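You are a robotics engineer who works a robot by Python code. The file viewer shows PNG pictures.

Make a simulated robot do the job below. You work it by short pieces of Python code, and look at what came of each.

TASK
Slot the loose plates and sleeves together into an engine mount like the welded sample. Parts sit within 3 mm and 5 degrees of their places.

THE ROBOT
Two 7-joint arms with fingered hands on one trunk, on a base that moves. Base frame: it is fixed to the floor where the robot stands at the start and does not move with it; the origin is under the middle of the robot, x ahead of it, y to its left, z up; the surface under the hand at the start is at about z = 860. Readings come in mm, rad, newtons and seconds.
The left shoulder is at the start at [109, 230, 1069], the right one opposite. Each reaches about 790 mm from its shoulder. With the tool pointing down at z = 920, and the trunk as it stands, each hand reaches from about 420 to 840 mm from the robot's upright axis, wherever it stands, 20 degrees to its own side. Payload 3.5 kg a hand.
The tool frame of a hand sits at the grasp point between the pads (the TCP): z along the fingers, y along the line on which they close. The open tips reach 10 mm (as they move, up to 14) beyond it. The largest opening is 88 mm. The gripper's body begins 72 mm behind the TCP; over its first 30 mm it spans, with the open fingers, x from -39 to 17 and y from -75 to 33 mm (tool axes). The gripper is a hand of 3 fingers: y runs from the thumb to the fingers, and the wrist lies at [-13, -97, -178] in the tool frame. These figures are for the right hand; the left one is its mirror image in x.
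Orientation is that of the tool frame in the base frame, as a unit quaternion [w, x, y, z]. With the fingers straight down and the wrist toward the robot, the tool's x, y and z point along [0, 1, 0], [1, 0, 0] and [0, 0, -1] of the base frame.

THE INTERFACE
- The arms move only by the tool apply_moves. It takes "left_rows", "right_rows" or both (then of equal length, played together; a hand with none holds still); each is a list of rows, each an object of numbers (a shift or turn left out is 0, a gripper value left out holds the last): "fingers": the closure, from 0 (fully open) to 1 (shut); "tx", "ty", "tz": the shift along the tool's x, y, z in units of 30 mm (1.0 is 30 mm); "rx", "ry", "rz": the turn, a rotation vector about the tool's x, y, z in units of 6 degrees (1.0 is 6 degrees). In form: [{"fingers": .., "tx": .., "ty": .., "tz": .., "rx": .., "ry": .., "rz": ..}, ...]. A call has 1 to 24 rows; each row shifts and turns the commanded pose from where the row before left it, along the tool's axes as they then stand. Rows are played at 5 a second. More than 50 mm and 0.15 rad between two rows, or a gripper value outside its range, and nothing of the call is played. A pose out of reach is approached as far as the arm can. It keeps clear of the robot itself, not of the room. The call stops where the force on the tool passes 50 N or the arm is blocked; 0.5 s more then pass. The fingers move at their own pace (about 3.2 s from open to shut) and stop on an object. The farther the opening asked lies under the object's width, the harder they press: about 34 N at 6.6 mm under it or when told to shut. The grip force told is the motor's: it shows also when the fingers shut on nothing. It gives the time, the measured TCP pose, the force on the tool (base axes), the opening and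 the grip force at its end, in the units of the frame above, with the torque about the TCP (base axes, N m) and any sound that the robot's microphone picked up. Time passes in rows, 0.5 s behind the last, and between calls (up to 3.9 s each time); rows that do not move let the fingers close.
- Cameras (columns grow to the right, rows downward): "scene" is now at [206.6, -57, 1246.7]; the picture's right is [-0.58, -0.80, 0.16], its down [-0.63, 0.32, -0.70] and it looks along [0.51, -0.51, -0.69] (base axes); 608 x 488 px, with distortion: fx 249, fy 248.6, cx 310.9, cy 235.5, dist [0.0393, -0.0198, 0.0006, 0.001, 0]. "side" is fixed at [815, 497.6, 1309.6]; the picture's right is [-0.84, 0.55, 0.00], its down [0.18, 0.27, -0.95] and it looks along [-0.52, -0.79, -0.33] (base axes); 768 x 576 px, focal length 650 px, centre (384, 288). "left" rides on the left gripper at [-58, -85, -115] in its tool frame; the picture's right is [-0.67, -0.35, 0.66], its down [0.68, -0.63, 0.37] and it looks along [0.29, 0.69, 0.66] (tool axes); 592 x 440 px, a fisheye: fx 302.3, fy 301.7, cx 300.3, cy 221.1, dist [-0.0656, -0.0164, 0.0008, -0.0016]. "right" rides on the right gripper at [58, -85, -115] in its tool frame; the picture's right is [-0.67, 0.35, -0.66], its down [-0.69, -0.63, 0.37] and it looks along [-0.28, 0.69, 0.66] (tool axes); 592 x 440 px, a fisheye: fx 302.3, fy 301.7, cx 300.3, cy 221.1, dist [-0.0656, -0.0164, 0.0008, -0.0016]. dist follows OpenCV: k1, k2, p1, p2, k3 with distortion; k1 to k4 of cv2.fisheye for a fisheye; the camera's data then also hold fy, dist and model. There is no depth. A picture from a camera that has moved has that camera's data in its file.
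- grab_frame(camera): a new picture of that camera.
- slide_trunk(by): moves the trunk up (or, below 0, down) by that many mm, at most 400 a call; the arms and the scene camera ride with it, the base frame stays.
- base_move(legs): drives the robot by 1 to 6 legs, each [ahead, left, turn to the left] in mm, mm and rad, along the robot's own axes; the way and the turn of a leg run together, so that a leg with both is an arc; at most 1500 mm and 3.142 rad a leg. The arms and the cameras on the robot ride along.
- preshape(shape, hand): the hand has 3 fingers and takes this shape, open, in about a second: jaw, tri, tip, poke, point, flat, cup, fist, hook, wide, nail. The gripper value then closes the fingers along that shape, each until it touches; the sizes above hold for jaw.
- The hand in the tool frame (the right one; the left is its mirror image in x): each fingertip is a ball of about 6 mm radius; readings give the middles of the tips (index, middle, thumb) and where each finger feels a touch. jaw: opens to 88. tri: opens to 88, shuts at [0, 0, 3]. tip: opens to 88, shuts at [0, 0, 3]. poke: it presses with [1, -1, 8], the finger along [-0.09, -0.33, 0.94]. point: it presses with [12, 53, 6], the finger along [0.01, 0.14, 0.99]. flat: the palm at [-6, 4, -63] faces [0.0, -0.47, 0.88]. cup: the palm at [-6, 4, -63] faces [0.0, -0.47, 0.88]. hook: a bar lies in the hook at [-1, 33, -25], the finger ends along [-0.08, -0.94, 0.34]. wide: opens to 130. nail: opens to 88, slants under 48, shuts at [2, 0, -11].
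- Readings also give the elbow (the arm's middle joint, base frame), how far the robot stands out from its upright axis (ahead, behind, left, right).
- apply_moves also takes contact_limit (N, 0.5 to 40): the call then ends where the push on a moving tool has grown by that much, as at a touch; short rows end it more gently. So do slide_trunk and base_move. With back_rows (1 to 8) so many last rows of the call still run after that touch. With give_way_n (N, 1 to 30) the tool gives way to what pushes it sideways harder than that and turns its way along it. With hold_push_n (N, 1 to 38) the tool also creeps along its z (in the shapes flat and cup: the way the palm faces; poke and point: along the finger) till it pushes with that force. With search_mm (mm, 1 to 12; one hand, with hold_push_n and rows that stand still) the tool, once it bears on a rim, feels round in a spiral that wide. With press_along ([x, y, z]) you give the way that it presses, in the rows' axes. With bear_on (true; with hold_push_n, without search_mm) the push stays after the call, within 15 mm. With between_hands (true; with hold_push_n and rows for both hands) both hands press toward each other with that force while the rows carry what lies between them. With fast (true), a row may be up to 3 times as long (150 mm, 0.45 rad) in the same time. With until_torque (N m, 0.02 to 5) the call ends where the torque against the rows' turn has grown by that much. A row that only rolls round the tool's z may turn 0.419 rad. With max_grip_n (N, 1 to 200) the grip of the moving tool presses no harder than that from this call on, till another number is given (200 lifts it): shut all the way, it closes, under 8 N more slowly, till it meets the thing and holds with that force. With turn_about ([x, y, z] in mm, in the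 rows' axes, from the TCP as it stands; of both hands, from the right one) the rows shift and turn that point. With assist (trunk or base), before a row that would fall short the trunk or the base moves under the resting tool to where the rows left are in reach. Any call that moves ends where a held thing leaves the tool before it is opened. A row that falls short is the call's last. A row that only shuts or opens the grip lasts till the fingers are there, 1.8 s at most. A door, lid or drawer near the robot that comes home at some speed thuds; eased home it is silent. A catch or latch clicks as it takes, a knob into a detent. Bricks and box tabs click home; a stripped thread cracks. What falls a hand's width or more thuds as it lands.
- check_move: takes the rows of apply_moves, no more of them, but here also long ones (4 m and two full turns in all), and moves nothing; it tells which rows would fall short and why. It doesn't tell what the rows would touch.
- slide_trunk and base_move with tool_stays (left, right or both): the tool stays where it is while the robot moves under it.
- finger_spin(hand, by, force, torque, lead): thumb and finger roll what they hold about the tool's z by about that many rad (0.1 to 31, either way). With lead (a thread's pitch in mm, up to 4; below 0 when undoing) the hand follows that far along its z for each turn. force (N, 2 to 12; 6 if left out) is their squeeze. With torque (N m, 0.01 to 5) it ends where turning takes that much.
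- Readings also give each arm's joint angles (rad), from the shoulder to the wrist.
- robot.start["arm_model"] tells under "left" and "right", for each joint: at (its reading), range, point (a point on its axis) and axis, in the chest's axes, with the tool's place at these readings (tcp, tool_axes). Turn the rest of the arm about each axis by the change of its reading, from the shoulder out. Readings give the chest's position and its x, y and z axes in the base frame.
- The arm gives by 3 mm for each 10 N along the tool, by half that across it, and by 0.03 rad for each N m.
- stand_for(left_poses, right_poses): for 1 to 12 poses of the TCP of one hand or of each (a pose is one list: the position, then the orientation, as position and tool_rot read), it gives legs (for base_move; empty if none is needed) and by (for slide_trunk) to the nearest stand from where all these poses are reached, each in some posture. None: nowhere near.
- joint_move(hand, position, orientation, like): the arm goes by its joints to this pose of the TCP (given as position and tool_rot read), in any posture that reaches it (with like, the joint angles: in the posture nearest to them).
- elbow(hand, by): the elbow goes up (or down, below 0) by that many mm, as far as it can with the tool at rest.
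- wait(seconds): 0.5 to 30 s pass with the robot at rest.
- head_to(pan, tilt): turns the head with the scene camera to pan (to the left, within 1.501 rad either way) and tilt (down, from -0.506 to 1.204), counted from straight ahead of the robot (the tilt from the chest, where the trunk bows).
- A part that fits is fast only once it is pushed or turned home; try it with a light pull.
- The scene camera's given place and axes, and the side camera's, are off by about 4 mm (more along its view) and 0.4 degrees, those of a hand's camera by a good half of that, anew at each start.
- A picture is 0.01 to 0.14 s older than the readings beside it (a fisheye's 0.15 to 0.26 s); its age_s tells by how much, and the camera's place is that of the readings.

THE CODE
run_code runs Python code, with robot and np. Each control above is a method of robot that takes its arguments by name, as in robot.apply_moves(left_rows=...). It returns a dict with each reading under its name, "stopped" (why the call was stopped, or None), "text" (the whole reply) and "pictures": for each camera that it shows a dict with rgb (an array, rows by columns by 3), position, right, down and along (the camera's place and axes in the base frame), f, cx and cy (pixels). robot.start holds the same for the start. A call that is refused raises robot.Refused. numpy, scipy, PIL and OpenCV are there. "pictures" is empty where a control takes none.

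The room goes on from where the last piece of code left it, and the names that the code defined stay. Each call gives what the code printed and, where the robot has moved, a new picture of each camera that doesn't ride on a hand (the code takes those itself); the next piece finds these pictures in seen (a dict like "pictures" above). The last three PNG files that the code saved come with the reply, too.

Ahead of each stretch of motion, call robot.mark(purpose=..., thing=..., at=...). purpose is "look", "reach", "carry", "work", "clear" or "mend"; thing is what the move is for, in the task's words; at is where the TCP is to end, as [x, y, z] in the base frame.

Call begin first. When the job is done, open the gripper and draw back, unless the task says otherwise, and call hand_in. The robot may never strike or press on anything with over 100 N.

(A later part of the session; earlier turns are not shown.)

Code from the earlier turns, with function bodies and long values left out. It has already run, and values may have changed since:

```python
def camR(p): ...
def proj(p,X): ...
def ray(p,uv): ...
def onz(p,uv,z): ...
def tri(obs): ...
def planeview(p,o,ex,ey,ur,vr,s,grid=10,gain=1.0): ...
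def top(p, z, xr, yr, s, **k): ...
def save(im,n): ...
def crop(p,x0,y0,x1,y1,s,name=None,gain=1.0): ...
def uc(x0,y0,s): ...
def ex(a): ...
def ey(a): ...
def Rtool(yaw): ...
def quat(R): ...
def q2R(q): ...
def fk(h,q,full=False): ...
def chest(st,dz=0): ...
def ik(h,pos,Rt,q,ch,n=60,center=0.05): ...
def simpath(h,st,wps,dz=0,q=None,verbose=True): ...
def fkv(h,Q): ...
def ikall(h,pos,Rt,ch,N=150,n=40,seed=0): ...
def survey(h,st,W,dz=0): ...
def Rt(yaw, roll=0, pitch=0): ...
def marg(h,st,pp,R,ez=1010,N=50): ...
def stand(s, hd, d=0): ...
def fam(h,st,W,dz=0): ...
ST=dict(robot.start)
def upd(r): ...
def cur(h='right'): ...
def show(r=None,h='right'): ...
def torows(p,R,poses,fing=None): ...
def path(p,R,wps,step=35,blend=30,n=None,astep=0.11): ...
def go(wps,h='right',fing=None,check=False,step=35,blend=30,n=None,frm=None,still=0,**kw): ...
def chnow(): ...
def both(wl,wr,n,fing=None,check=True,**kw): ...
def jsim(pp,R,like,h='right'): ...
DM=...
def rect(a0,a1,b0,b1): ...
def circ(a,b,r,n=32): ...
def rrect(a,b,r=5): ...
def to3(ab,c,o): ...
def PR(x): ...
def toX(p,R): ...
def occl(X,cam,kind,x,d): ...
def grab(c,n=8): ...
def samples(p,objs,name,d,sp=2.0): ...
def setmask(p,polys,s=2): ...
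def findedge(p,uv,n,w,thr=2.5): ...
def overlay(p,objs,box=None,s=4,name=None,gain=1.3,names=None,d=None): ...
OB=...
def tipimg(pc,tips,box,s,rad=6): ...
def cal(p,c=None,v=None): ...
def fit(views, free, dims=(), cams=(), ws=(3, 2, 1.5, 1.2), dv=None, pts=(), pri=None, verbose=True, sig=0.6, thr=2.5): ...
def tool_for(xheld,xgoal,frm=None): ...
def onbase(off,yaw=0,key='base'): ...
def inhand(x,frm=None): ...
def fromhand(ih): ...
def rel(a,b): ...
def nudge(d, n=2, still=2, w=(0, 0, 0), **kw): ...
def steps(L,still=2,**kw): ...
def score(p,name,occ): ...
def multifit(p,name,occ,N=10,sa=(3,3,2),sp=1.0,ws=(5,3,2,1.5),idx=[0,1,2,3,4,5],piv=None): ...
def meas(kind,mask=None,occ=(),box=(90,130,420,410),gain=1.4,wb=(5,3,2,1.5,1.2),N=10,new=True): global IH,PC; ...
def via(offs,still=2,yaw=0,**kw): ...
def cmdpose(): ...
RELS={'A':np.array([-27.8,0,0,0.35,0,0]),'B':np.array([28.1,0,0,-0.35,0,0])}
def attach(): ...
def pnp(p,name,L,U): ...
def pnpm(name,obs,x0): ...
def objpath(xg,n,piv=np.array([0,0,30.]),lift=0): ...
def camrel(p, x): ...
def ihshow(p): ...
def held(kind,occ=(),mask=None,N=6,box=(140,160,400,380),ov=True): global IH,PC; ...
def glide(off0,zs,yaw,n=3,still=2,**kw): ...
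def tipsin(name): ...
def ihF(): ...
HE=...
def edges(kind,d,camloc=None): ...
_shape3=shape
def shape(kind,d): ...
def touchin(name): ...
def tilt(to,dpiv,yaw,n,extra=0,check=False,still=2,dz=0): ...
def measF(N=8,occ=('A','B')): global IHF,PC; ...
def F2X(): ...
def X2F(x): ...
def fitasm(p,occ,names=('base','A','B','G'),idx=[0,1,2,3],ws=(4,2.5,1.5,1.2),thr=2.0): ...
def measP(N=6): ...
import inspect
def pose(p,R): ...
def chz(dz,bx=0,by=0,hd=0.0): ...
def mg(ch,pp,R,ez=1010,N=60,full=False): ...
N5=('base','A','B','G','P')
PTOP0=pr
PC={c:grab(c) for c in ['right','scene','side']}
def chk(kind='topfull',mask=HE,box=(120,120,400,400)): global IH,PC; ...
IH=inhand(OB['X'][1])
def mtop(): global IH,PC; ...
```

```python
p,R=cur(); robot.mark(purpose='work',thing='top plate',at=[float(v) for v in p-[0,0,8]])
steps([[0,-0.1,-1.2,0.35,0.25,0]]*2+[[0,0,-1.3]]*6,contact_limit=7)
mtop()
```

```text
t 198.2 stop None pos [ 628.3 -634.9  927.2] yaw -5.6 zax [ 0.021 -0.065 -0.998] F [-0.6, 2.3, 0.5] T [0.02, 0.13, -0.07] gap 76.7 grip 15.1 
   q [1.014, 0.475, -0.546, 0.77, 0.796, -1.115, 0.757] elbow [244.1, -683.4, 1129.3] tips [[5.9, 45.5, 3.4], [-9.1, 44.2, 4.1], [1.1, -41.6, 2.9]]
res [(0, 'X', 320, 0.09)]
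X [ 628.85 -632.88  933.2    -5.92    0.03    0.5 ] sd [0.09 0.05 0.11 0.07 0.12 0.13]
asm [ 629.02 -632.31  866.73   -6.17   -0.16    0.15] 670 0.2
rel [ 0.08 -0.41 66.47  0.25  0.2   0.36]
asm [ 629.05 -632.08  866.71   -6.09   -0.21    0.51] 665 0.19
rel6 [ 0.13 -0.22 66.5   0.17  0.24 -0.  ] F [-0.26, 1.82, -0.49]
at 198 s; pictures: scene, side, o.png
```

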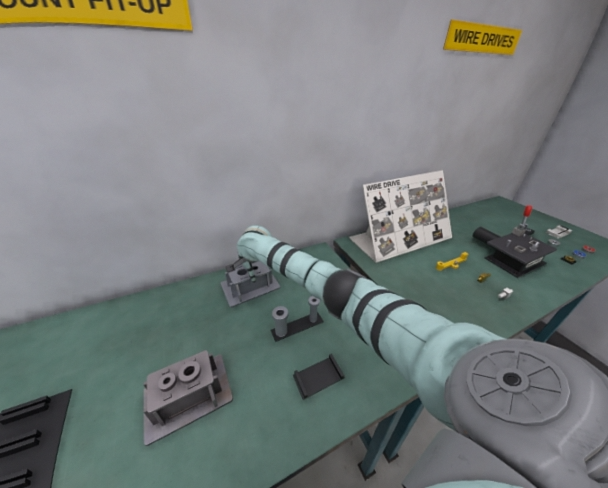

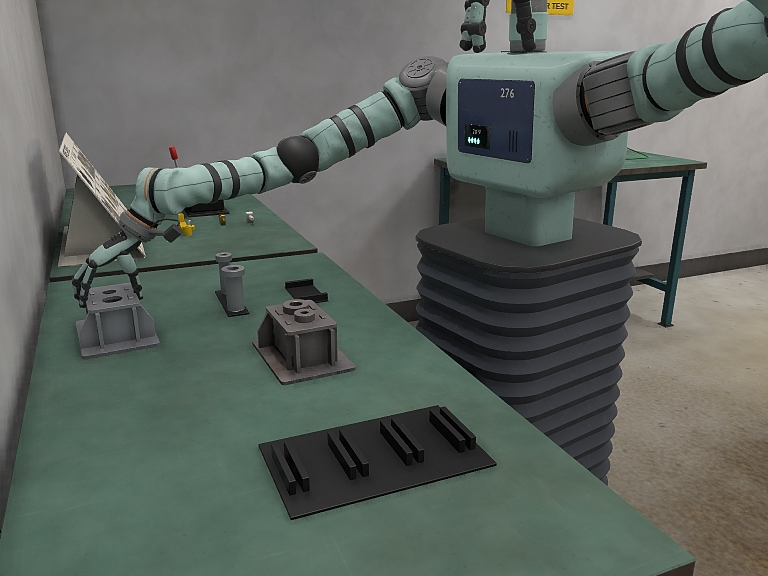

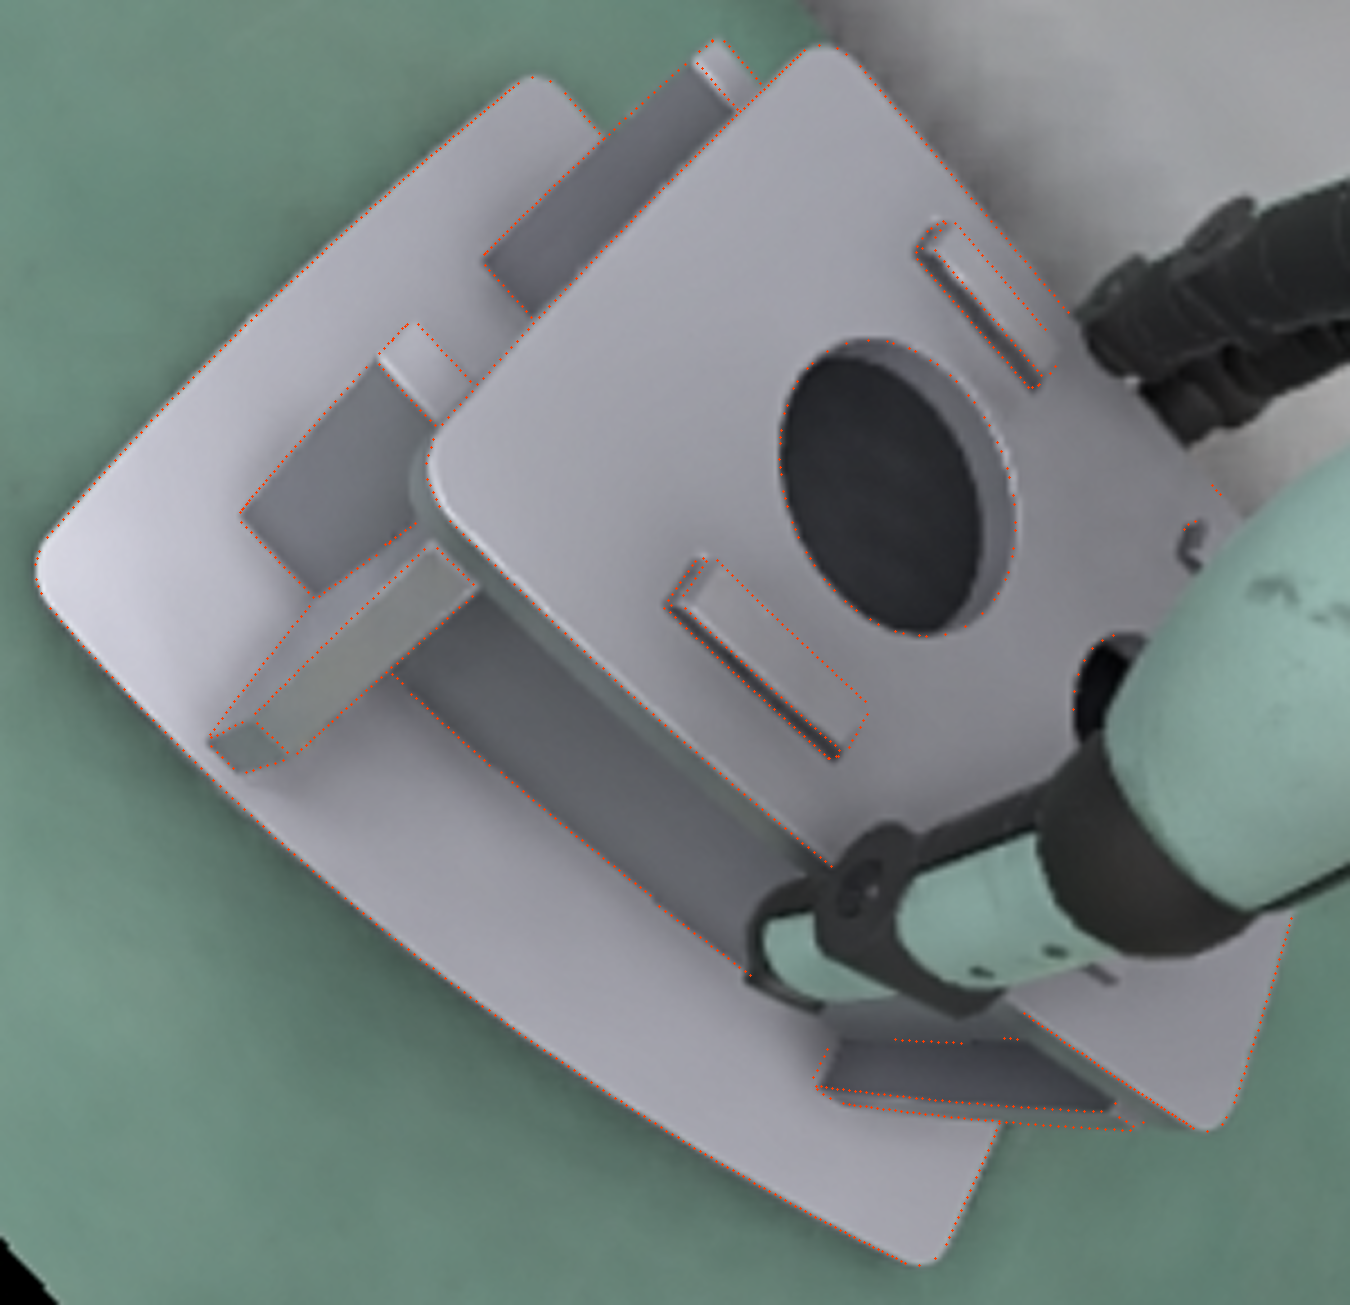

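```python
RELS['top']=np.array([0,0,66.2,0,0,0.]); OB['top'][0]='top'; attach(); N6=N5+('top',)
p,R=cur()
robot.mark(purpose='clear',thing='top plate',at=[float(v) for v in p+[0,1,24]])
rows=[dict(fingers=0.0)]+torows(p,R,[(p+[0,0.5,5],R),(p+[0,1,13],R),(p+[0,1,24],R)])
r=upd(robot.apply_moves(right_rows=rows)); show()
PT=grab('right')
if r['stopped'] is None:
    Rs=Rt(-8,-2,0.5); s1=OB['c1'][1][:3]+[1,-0.5,0]; gs=s1+Rs@[1.3,0,0]+[0,0,-2]
    robot.mark(purpose='reach',thing='large sleeve',at=[float(v) for v in gs])
    wps=[([590,-631,982],R),([440,-623,985],Rs),(gs+[0,0,26],Rs)]
    n=10
    go(wps,n=n,still=2,blend=20,fing=[None]*2+list(np.linspace(0.05,0.32,n-2))+[None]*2)
    PC={c:grab(c) for c in ['right','scene','side']}
    save(crop(PT,0,0,592,440,2),'t.png'); save(crop(PC['right'],0,0,592,440,2),'r.png')
```

```text
t 202.0 stop None pos [ 627.1 -633.   951.8] yaw -5.6 zax [ 0.019 -0.066 -0.998] F [0.2, -0.2, -0.6] T [-0.01, 0.04, 0.01] gap 80.5 grip 0.0 
   q [1.016, 0.499, -0.522, 0.853, 0.824, -1.213, 0.794] elbow [242.8, -686.5, 1132.2] tips [[5.1, 49.0, 2.5], [-9.1, 49.2, 3.8], [-0.3, -50.0, 0.7]]
t 206.0 stop None pos [ 411.3 -621.5  965.1] yaw -8.0 zax [ 0.006 -0.037 -0.999] F [0.4, -0.5, -0.7] T [0.02, -0.02, -0.02] gap 62.2 grip 0.1 
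   q [0.428, 0.733, -0.394, 2.042, 0.977, -1.894, 1.424] elbow [106.0, -792.7, 1050.5] tips [[4.8, 34.8, 3.6], [-9.4, 36.5, 3.6], [-0.1, -36.1, 3.4]]
at 206 s; pictures: scene, side, t.png, r.png
```

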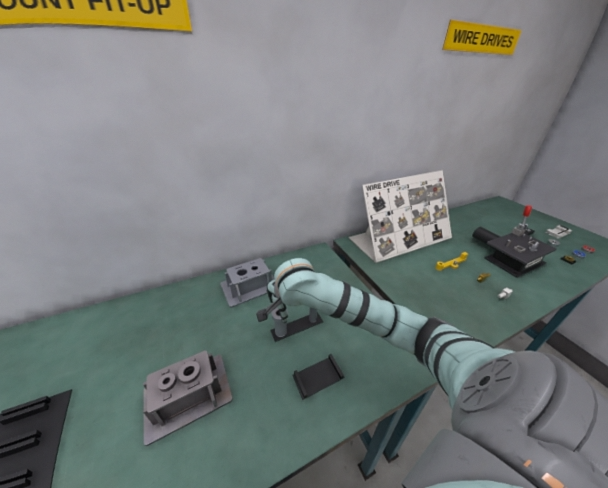

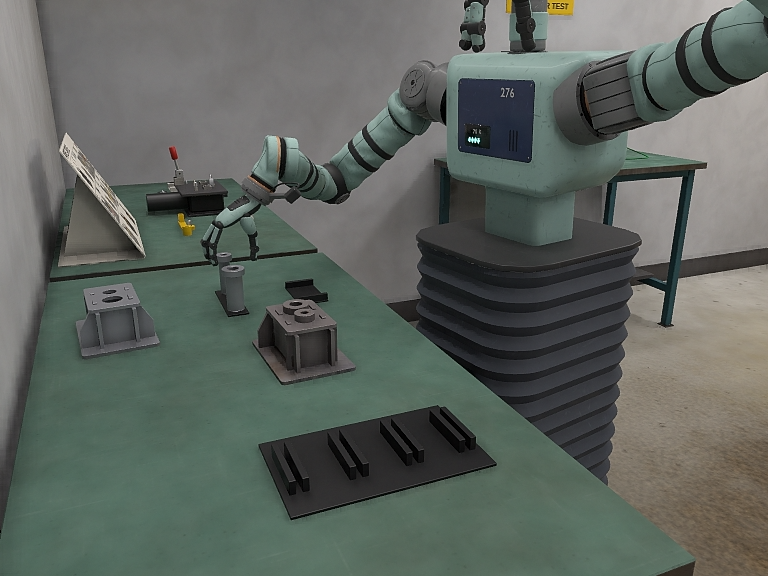

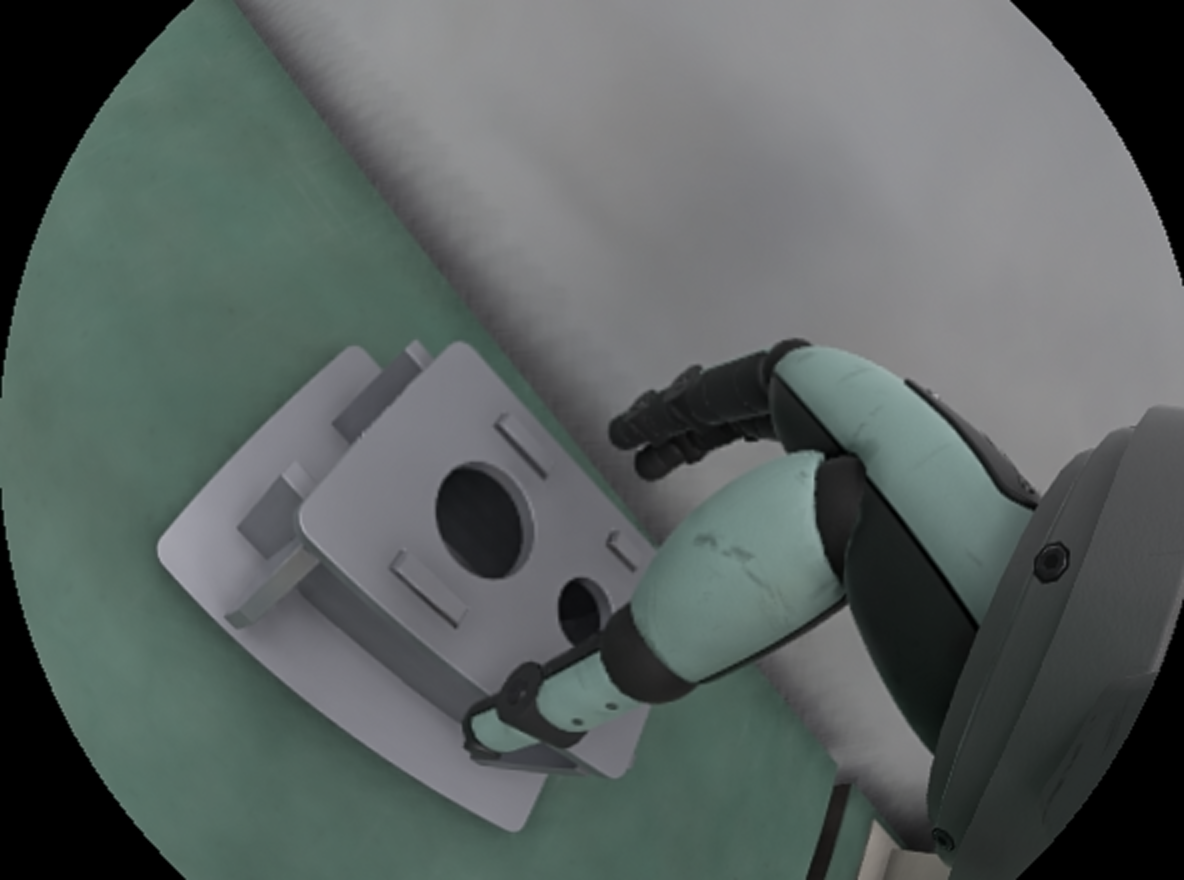

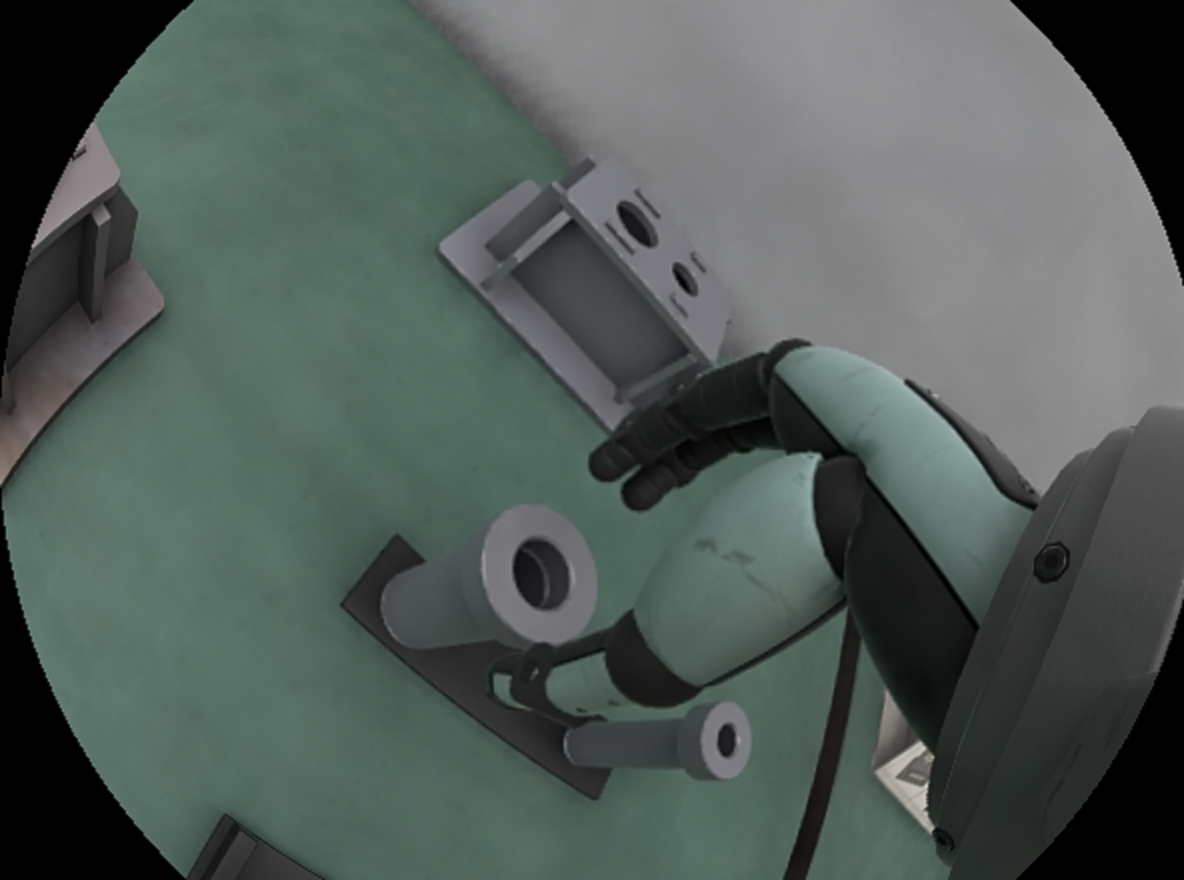

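```python
pr=PC['right']; PS0=pr
H60=[[(583,462),(610,425),(680,370),(760,345),(800,332),(900,370),(1184,380),(1184,880),(925,880),(925,760),(850,615),(700,698),(660,712),(600,724),(540,722),(490,712),(482,668),(510,648),(560,642),(600,628),(628,604),(645,555),(690,503),(640,518),(615,495),(590,482)]]
setmask(pr,H60)
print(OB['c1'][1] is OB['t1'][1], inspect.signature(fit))
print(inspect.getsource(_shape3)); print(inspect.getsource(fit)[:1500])
fit([(pr,['c1','t1','c2','t2'],[])],{'c1':[0,1,2],'c2':[0,1,2]},ws=(6,4,3,2,1.5))
DM['tubend']=1
overlay(pr,{k:OB[k] for k in ['c1','t1','c2','t2']},box=(160,240,390,410),s=6,name='o.png',gain=1.6)
overlay(PTOP0,{k:OB[k] for k in ['c1','t1']},box=(250,60,390,180),s=7,name='o2.png',gain=1.6)
DM['tubend']=0
```

```text
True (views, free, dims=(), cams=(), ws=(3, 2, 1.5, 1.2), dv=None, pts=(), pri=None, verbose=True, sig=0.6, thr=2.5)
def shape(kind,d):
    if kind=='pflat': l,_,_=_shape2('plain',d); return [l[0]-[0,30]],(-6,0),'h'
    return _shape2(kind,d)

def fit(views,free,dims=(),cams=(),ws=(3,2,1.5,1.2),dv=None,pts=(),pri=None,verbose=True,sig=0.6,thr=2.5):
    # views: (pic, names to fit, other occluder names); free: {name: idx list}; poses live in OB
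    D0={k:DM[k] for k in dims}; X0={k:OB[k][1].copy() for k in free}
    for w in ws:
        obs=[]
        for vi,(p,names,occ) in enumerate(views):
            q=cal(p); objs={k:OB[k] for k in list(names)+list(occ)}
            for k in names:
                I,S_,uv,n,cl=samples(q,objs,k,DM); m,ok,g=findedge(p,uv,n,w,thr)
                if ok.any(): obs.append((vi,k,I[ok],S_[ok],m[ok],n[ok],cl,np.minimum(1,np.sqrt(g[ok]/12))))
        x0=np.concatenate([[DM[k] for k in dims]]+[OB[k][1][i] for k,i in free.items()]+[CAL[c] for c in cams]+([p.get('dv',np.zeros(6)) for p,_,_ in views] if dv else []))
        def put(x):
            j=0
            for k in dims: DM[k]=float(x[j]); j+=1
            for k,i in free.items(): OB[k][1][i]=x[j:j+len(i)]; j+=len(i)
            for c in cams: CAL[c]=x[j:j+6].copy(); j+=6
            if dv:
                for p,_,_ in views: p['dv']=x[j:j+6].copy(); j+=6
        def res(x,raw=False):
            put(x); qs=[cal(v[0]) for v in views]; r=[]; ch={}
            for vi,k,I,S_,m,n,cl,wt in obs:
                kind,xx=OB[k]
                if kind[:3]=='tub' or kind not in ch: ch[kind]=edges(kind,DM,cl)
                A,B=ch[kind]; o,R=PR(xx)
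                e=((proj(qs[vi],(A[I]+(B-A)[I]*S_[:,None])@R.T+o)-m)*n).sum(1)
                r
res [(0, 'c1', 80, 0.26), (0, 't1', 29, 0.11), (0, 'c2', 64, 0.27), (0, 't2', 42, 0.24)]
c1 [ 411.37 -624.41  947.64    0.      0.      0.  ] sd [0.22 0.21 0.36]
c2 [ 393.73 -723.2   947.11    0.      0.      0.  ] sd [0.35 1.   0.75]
at 206 s; pictures: o.png, o2.png
```

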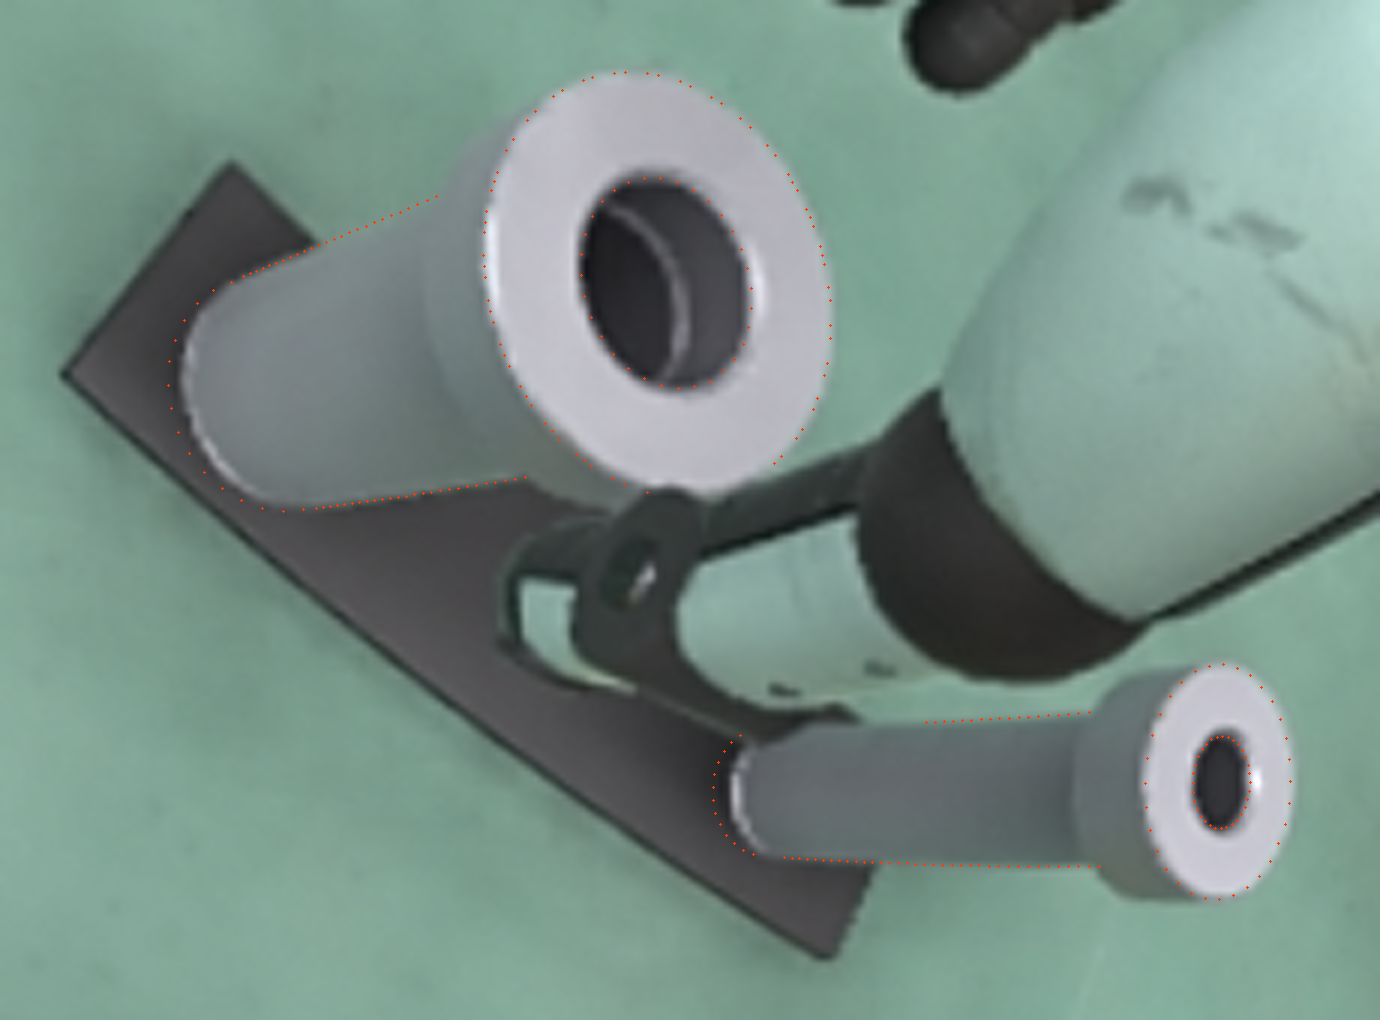

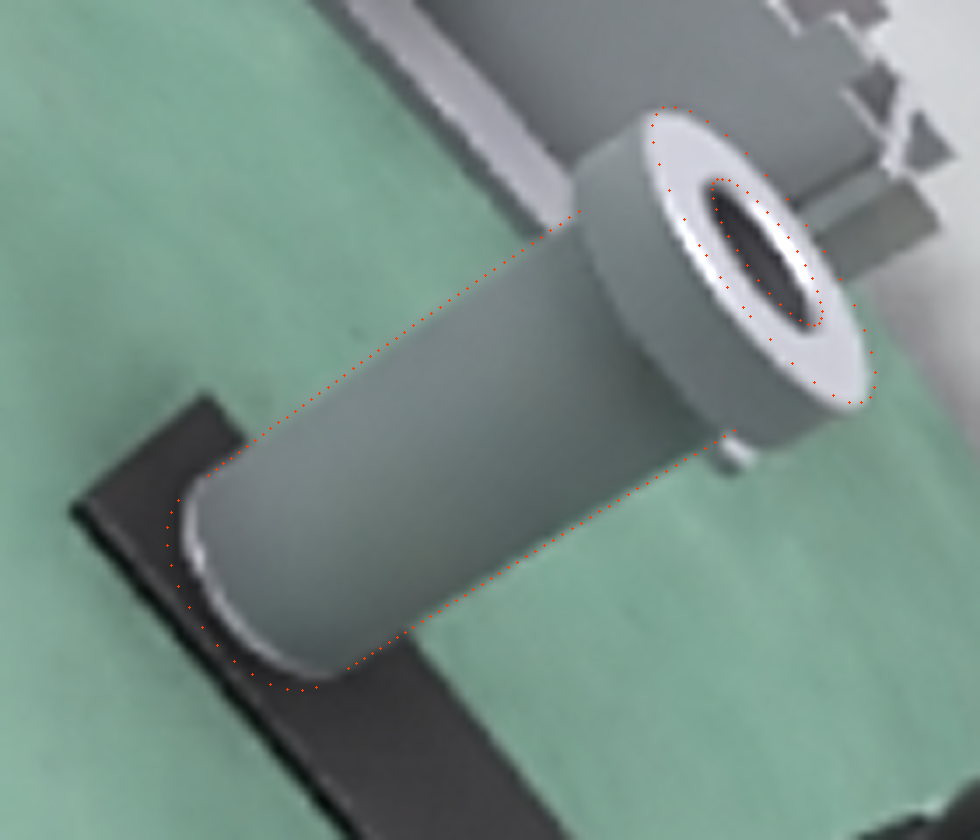

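```python
_edges0=edges
def edges(kind,d,camloc=None):
    A,B=_edges0(kind,d,camloc)
    if kind[:3]=='col' and camloc is not None:
        loops,(c0,c1),o=shape(kind,d); l=loops[0]
        r=d['C'+kind[3]]; a0=np.arctan2(camloc[1],camloc[0]); da=np.arccos(min(1,r/np.hypot(*camloc[:2])))
        A=np.vstack([A,to3(l,c0,o)]); B=np.vstack([B,to3(np.roll(l,-1,0),c0,o)])
    return A,B
DM.update(tubend=1,SL=81.5,CH=12.0)
fit([(PS0,['c1','t1','c2','t2'],[]),(PTOP0,['c1','t1'],[])],{'c1':[0,1,2],'c2':[0,1,2]},dims=['SL','CH','I1','I2','C2','R2','C1'],dv=(0.8,0.15),ws=(3,2,1.5,1.2),thr=1.5)
overlay(PS0,{k:OB[k] for k in ['c1','t1','c2','t2']},box=(160,240,390,410),s=6,name='o.png',gain=1.6)
overlay(PTOP0,{k:OB[k] for k in ['c1','t1']},box=(250,60,390,180),s=7,name='o2.png',gain=1.6)
PS0['dv']=np.zeros(6)
fit([(PS0,['c1','t1'],[])],{'c1':[0,1,2,4,5]},ws=(2,1.5,1.2),thr=1.5); OB['c1'][1][4:]=0
fit([(PS0,['c1','t1'],[])],{'c1':[0,1,2]},ws=(2,1.5,1.2),thr=1.5)
print(tipsin('c1'),touchin('c1')[1],camrel(PS0,OB['c1'][1])[0]); cmdpose();
```

```text
res [(0, 'c1', 97, 0.29), (0, 't1', 49, 0.17), (0, 'c2', 78, 0.22), (0, 't2', 52, 0.2), (1, 'c1', 79, 0.3), (1, 't1', 77, 0.19)]
{'SL': 81.04, 'CH': 10.99, 'I1': 10.5, 'I2': 6.37, 'C2': 15.83, 'R2': 10.84, 'C1': 20.99}
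c1 [ 412.1  -624.74  946.59    0.      0.      0.  ] sd [0.81 0.72 0.72]
c2 [ 394.   -723.08  946.78    0.      0.      0.  ] sd [0.96 1.38 1.09]
  dv right [-0.18 -0.02  0.3  -0.04  0.   -0.03]
  dv right [ 0.21  0.03 -0.33  0.01 -0.02  0.01]
res [(0, 'c1', 97, 0.27), (0, 't1', 48, 0.14)]
c1 [ 411.73 -624.76  947.08    0.     -0.02   -0.04] sd [0.19 0.19 0.32 0.13 0.12]
res [(0, 'c1', 95, 0.29), (0, 't1', 49, 0.17)]
c1 [ 411.8  -624.86  946.89    0.      0.      0.  ] sd [0.17 0.17 0.31]
[[ 34.6   3.1  14.8]
 [ 34.3 -11.2  15.3]
 [-36.2   8.2  14.4]] [[34.1, 2.7, 16.5], [33.8, -11.6, 17.1], [-36.8, 7.6, 15.9]] [-1.96018698  1.17116403 19.9208826 ]
cmd offset [ 0.9 -0.9  2.9] [ 0.03 -0.1   0.08] [1401. 1400. 1400.]
at 206 s; pictures: scene, side, o.png, o2.png
```

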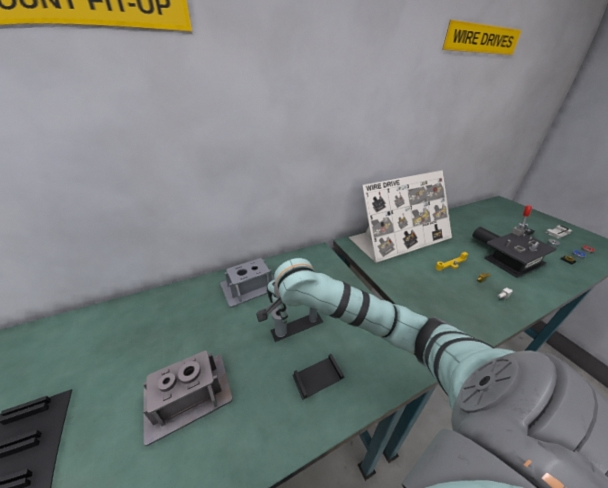

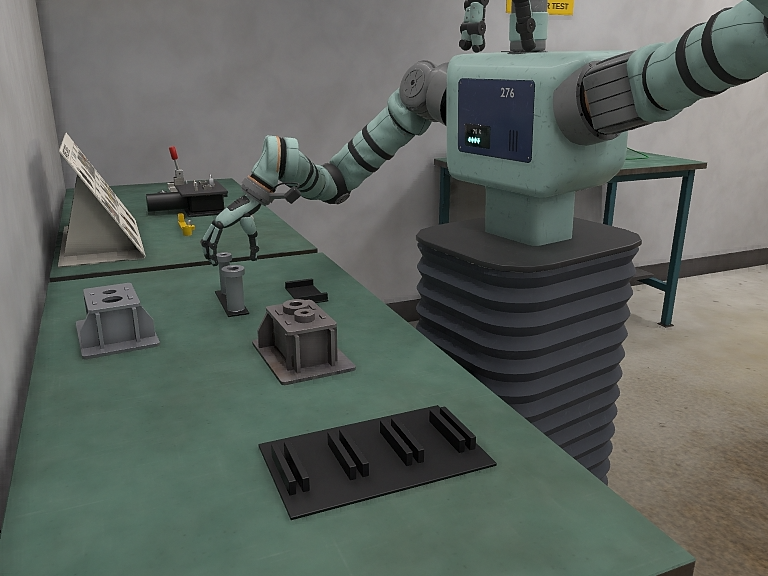

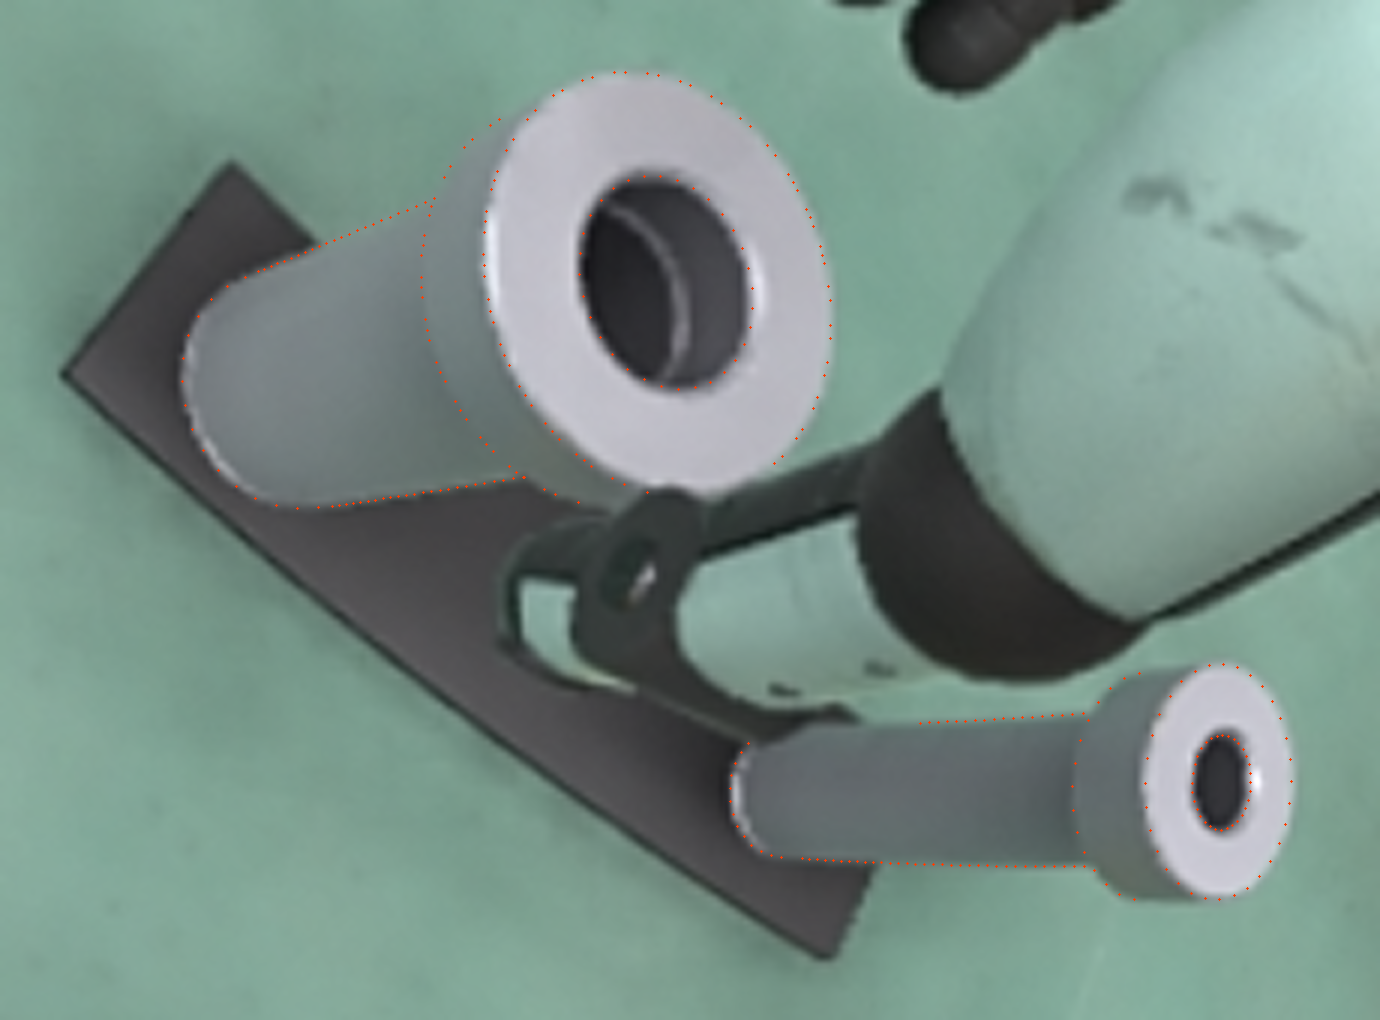

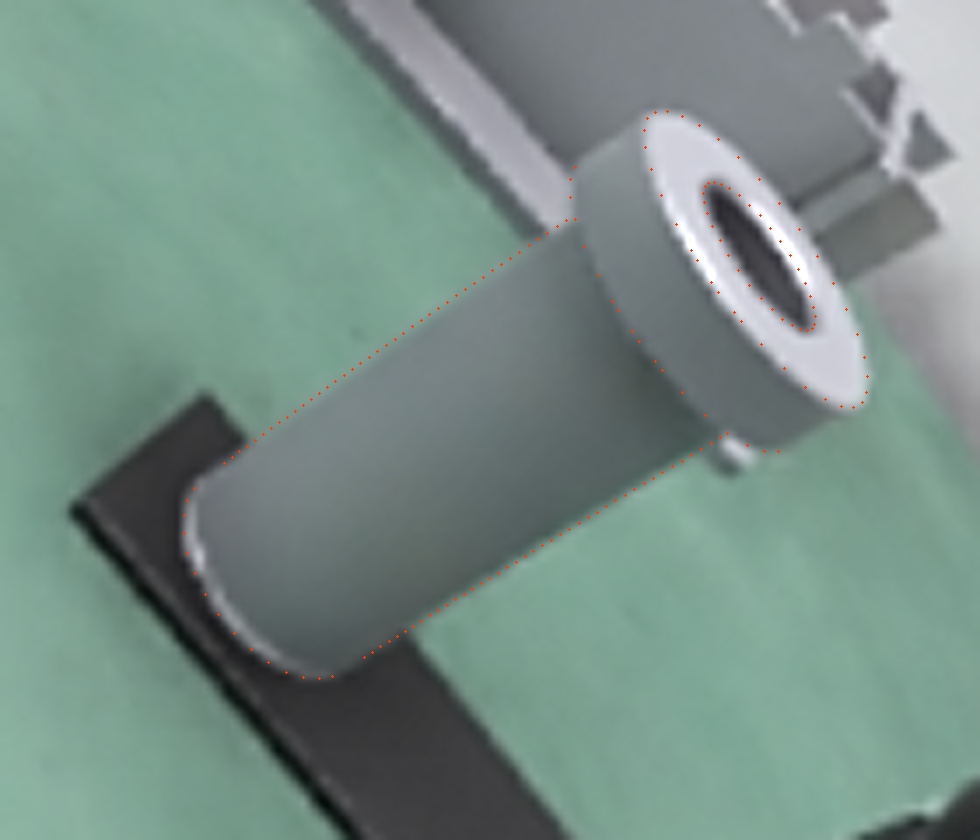

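```python
p,R=cur()
go([(p+[0.8,-1.4,-10],R),(p+[0.8,-1.4,-22],R)],n=5,blend=4,still=2,contact_limit=4,fing=[0.34,0.36,0.38,0.39,0.39,None,None])
H45=[[(565,490),(600,435),(680,370),(760,345),(800,332),(900,370),(1184,380),(1184,880),(925,880),(925,760),(850,615),(700,698),(660,712),(600,724),(540,715),(495,695),(485,645),(515,625),(560,622),(600,620),(628,600),(645,555),(660,528),(620,540),(595,520),(572,512)]]
def msl(i,mask,idx=[0,1,2,4,5],held=True,box=(150,200,370,380)):
    global PC,IH
    c,t='c%d'%i,'t%d'%i
    PC={k:grab(k) for k in ['right','scene','side']}; pr=PC['right']; setmask(pr,mask)
    if held: OB[c][1][:]=fromhand(IH)
    fit([(pr,[c,t],[])],{c:idx},ws=(5,3,2,1.5,1.2),thr=1.5); IH=inhand(OB[c][1])
    print('in tool',camrel(pr,OB[c][1])[0].round(1),touchin(c),ST.get('right_mean force'))
    overlay(pr,{k:OB[k] for k in [c,t]},box=box,s=5,name='o.png',gain=1.6)
msl(1,H45,[0,1,2],held=False)
```

```text
t 207.7 stop None pos [ 414.1 -623.6  945.8] yaw -8.0 zax [ 0.007 -0.039 -0.999] F [-0.2, -0.4, 0.1] T [-0.02, 0.0, 0.02] gap 52.8 grip 0.0 
   q [0.401, 0.731, -0.414, 2.004, 0.911, -1.806, 1.384] elbow [99.9, -792.0, 1050.0] tips [[4.0, 32.9, 2.6], [-9.0, 31.3, 3.1], [-0.3, -33.2, 3.3]]
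res [(0, 'c1', 79, 0.21), (0, 't1', 50, 0.21)]
c1 [ 412.18 -625.79  946.72    0.      0.      0.  ] sd [0.19 0.19 0.33]
in tool [-0.6 -1.5 -0. ] ([[43.6, 0.1, 4.4], [41.8, -14.6, -1.6], [-36.0, 6.9, 4.2]], [[34.7, -0.4, -2.3], [31.3, -13.0, -2.3], [-31.3, 4.6, -3.8]]) [0.1, 0.29, -0.11]
at 208 s; pictures: scene, side, o.png
```

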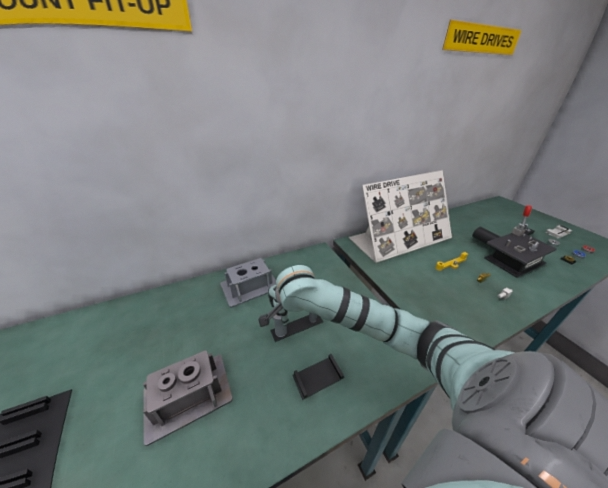

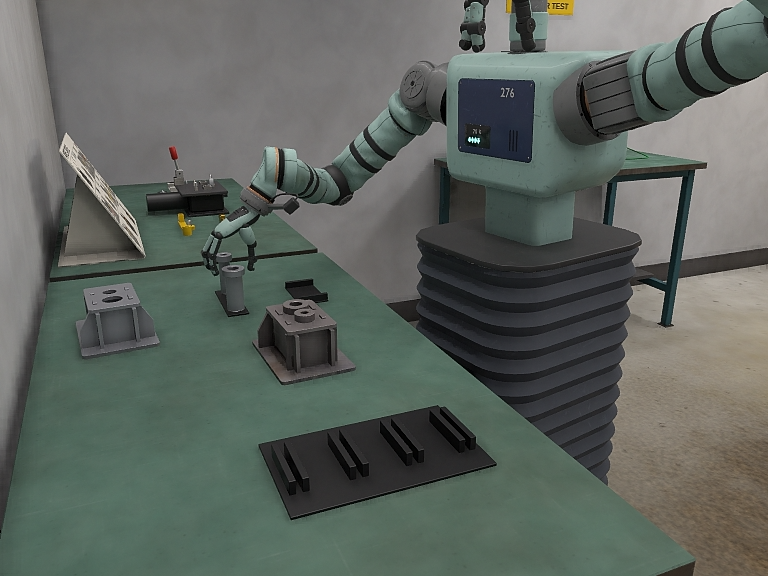

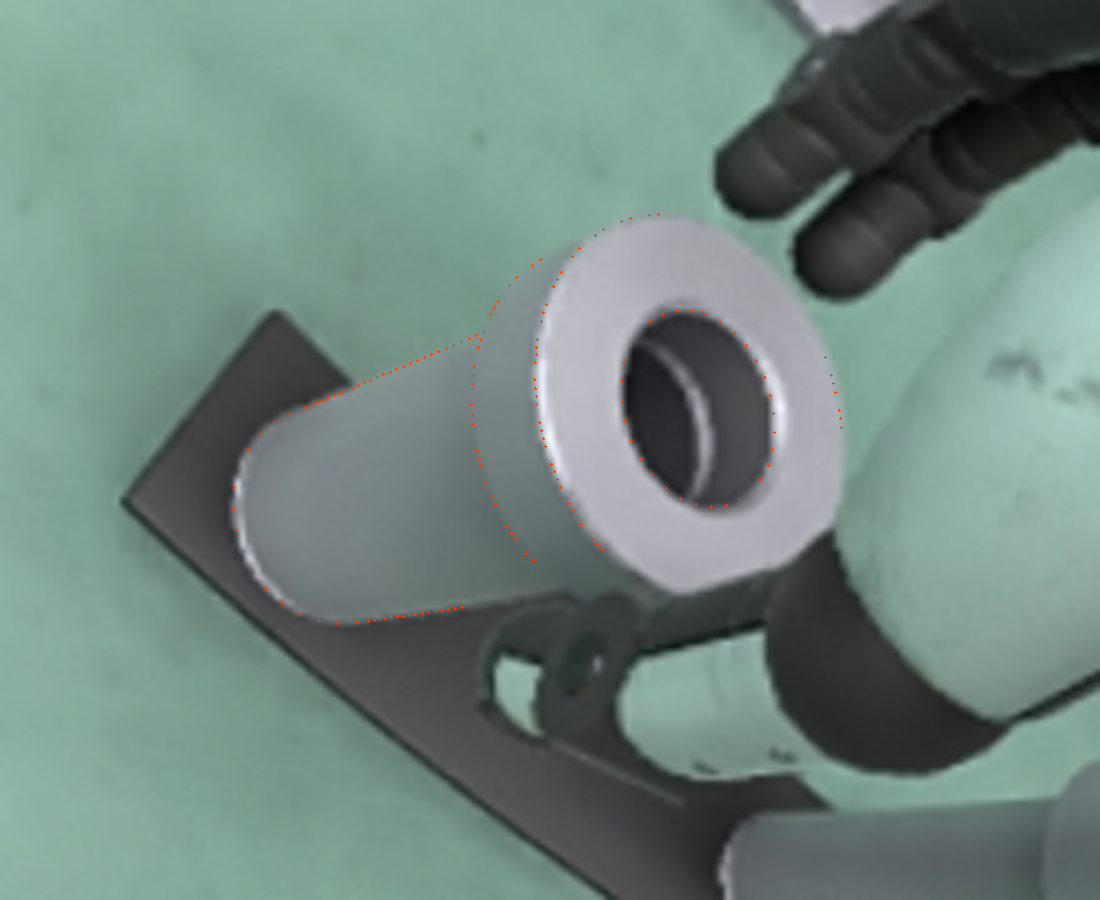

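```python
p,R=cur()
rows=torows(p,R,[(p+[-0.5,0.5,-1.8],R),(p+[-1.0,0.9,-3.5],R)],[0.41,0.44])+[dict(fingers=1.0),{},{}]
r=upd(robot.apply_moves(right_rows=rows,max_grip_n=14)); show()
H42=[[(572,478),(600,435),(680,370),(760,345),(800,332),(900,370),(1184,380),(1184,880),(925,880),(925,760),(850,615),(700,698),(660,712),(600,724),(540,715),(495,695),(487,655),(505,634),(545,625),(575,630),(600,622),(628,606),(645,555),(660,528),(630,533),(605,510),(585,495)]]
msl(1,H42)
```

```text
t 210.0 stop None pos [ 412.8 -623.5  941.5] yaw -8.0 zax [ 0.006 -0.037 -0.999] F [0.0, 0.7, 0.6] T [-0.01, -0.01, -0.01] gap 34.1 grip 9.9 
   q [0.396, 0.726, -0.422, 1.998, 0.895, -1.794, 1.381] elbow [99.5, -789.9, 1045.1] tips [[4.9, 23.1, 3.3], [-8.6, 24.0, 3.3], [-0.2, -23.9, 3.2]]
res [(0, 'c1', 73, 0.13), (0, 't1', 51, 0.19)]
c1 [ 412.11 -625.51  945.96   -0.      0.07    0.2 ] sd [0.23 0.21 0.35 0.13 0.12]
in tool [-2.6 -0.9 -4.4] ([[22.3, 2.7, -7.7], [18.9, -8.3, -6.4], [-19.9, 3.4, -7.9]], [[24.9, 3.7, -7.7], [23.9, -9.8, -7.1], [-22.3, 5.2, -8.0]]) [-0.01, 0.44, -0.03]
at 210 s; pictures: scene, side, o.png
```

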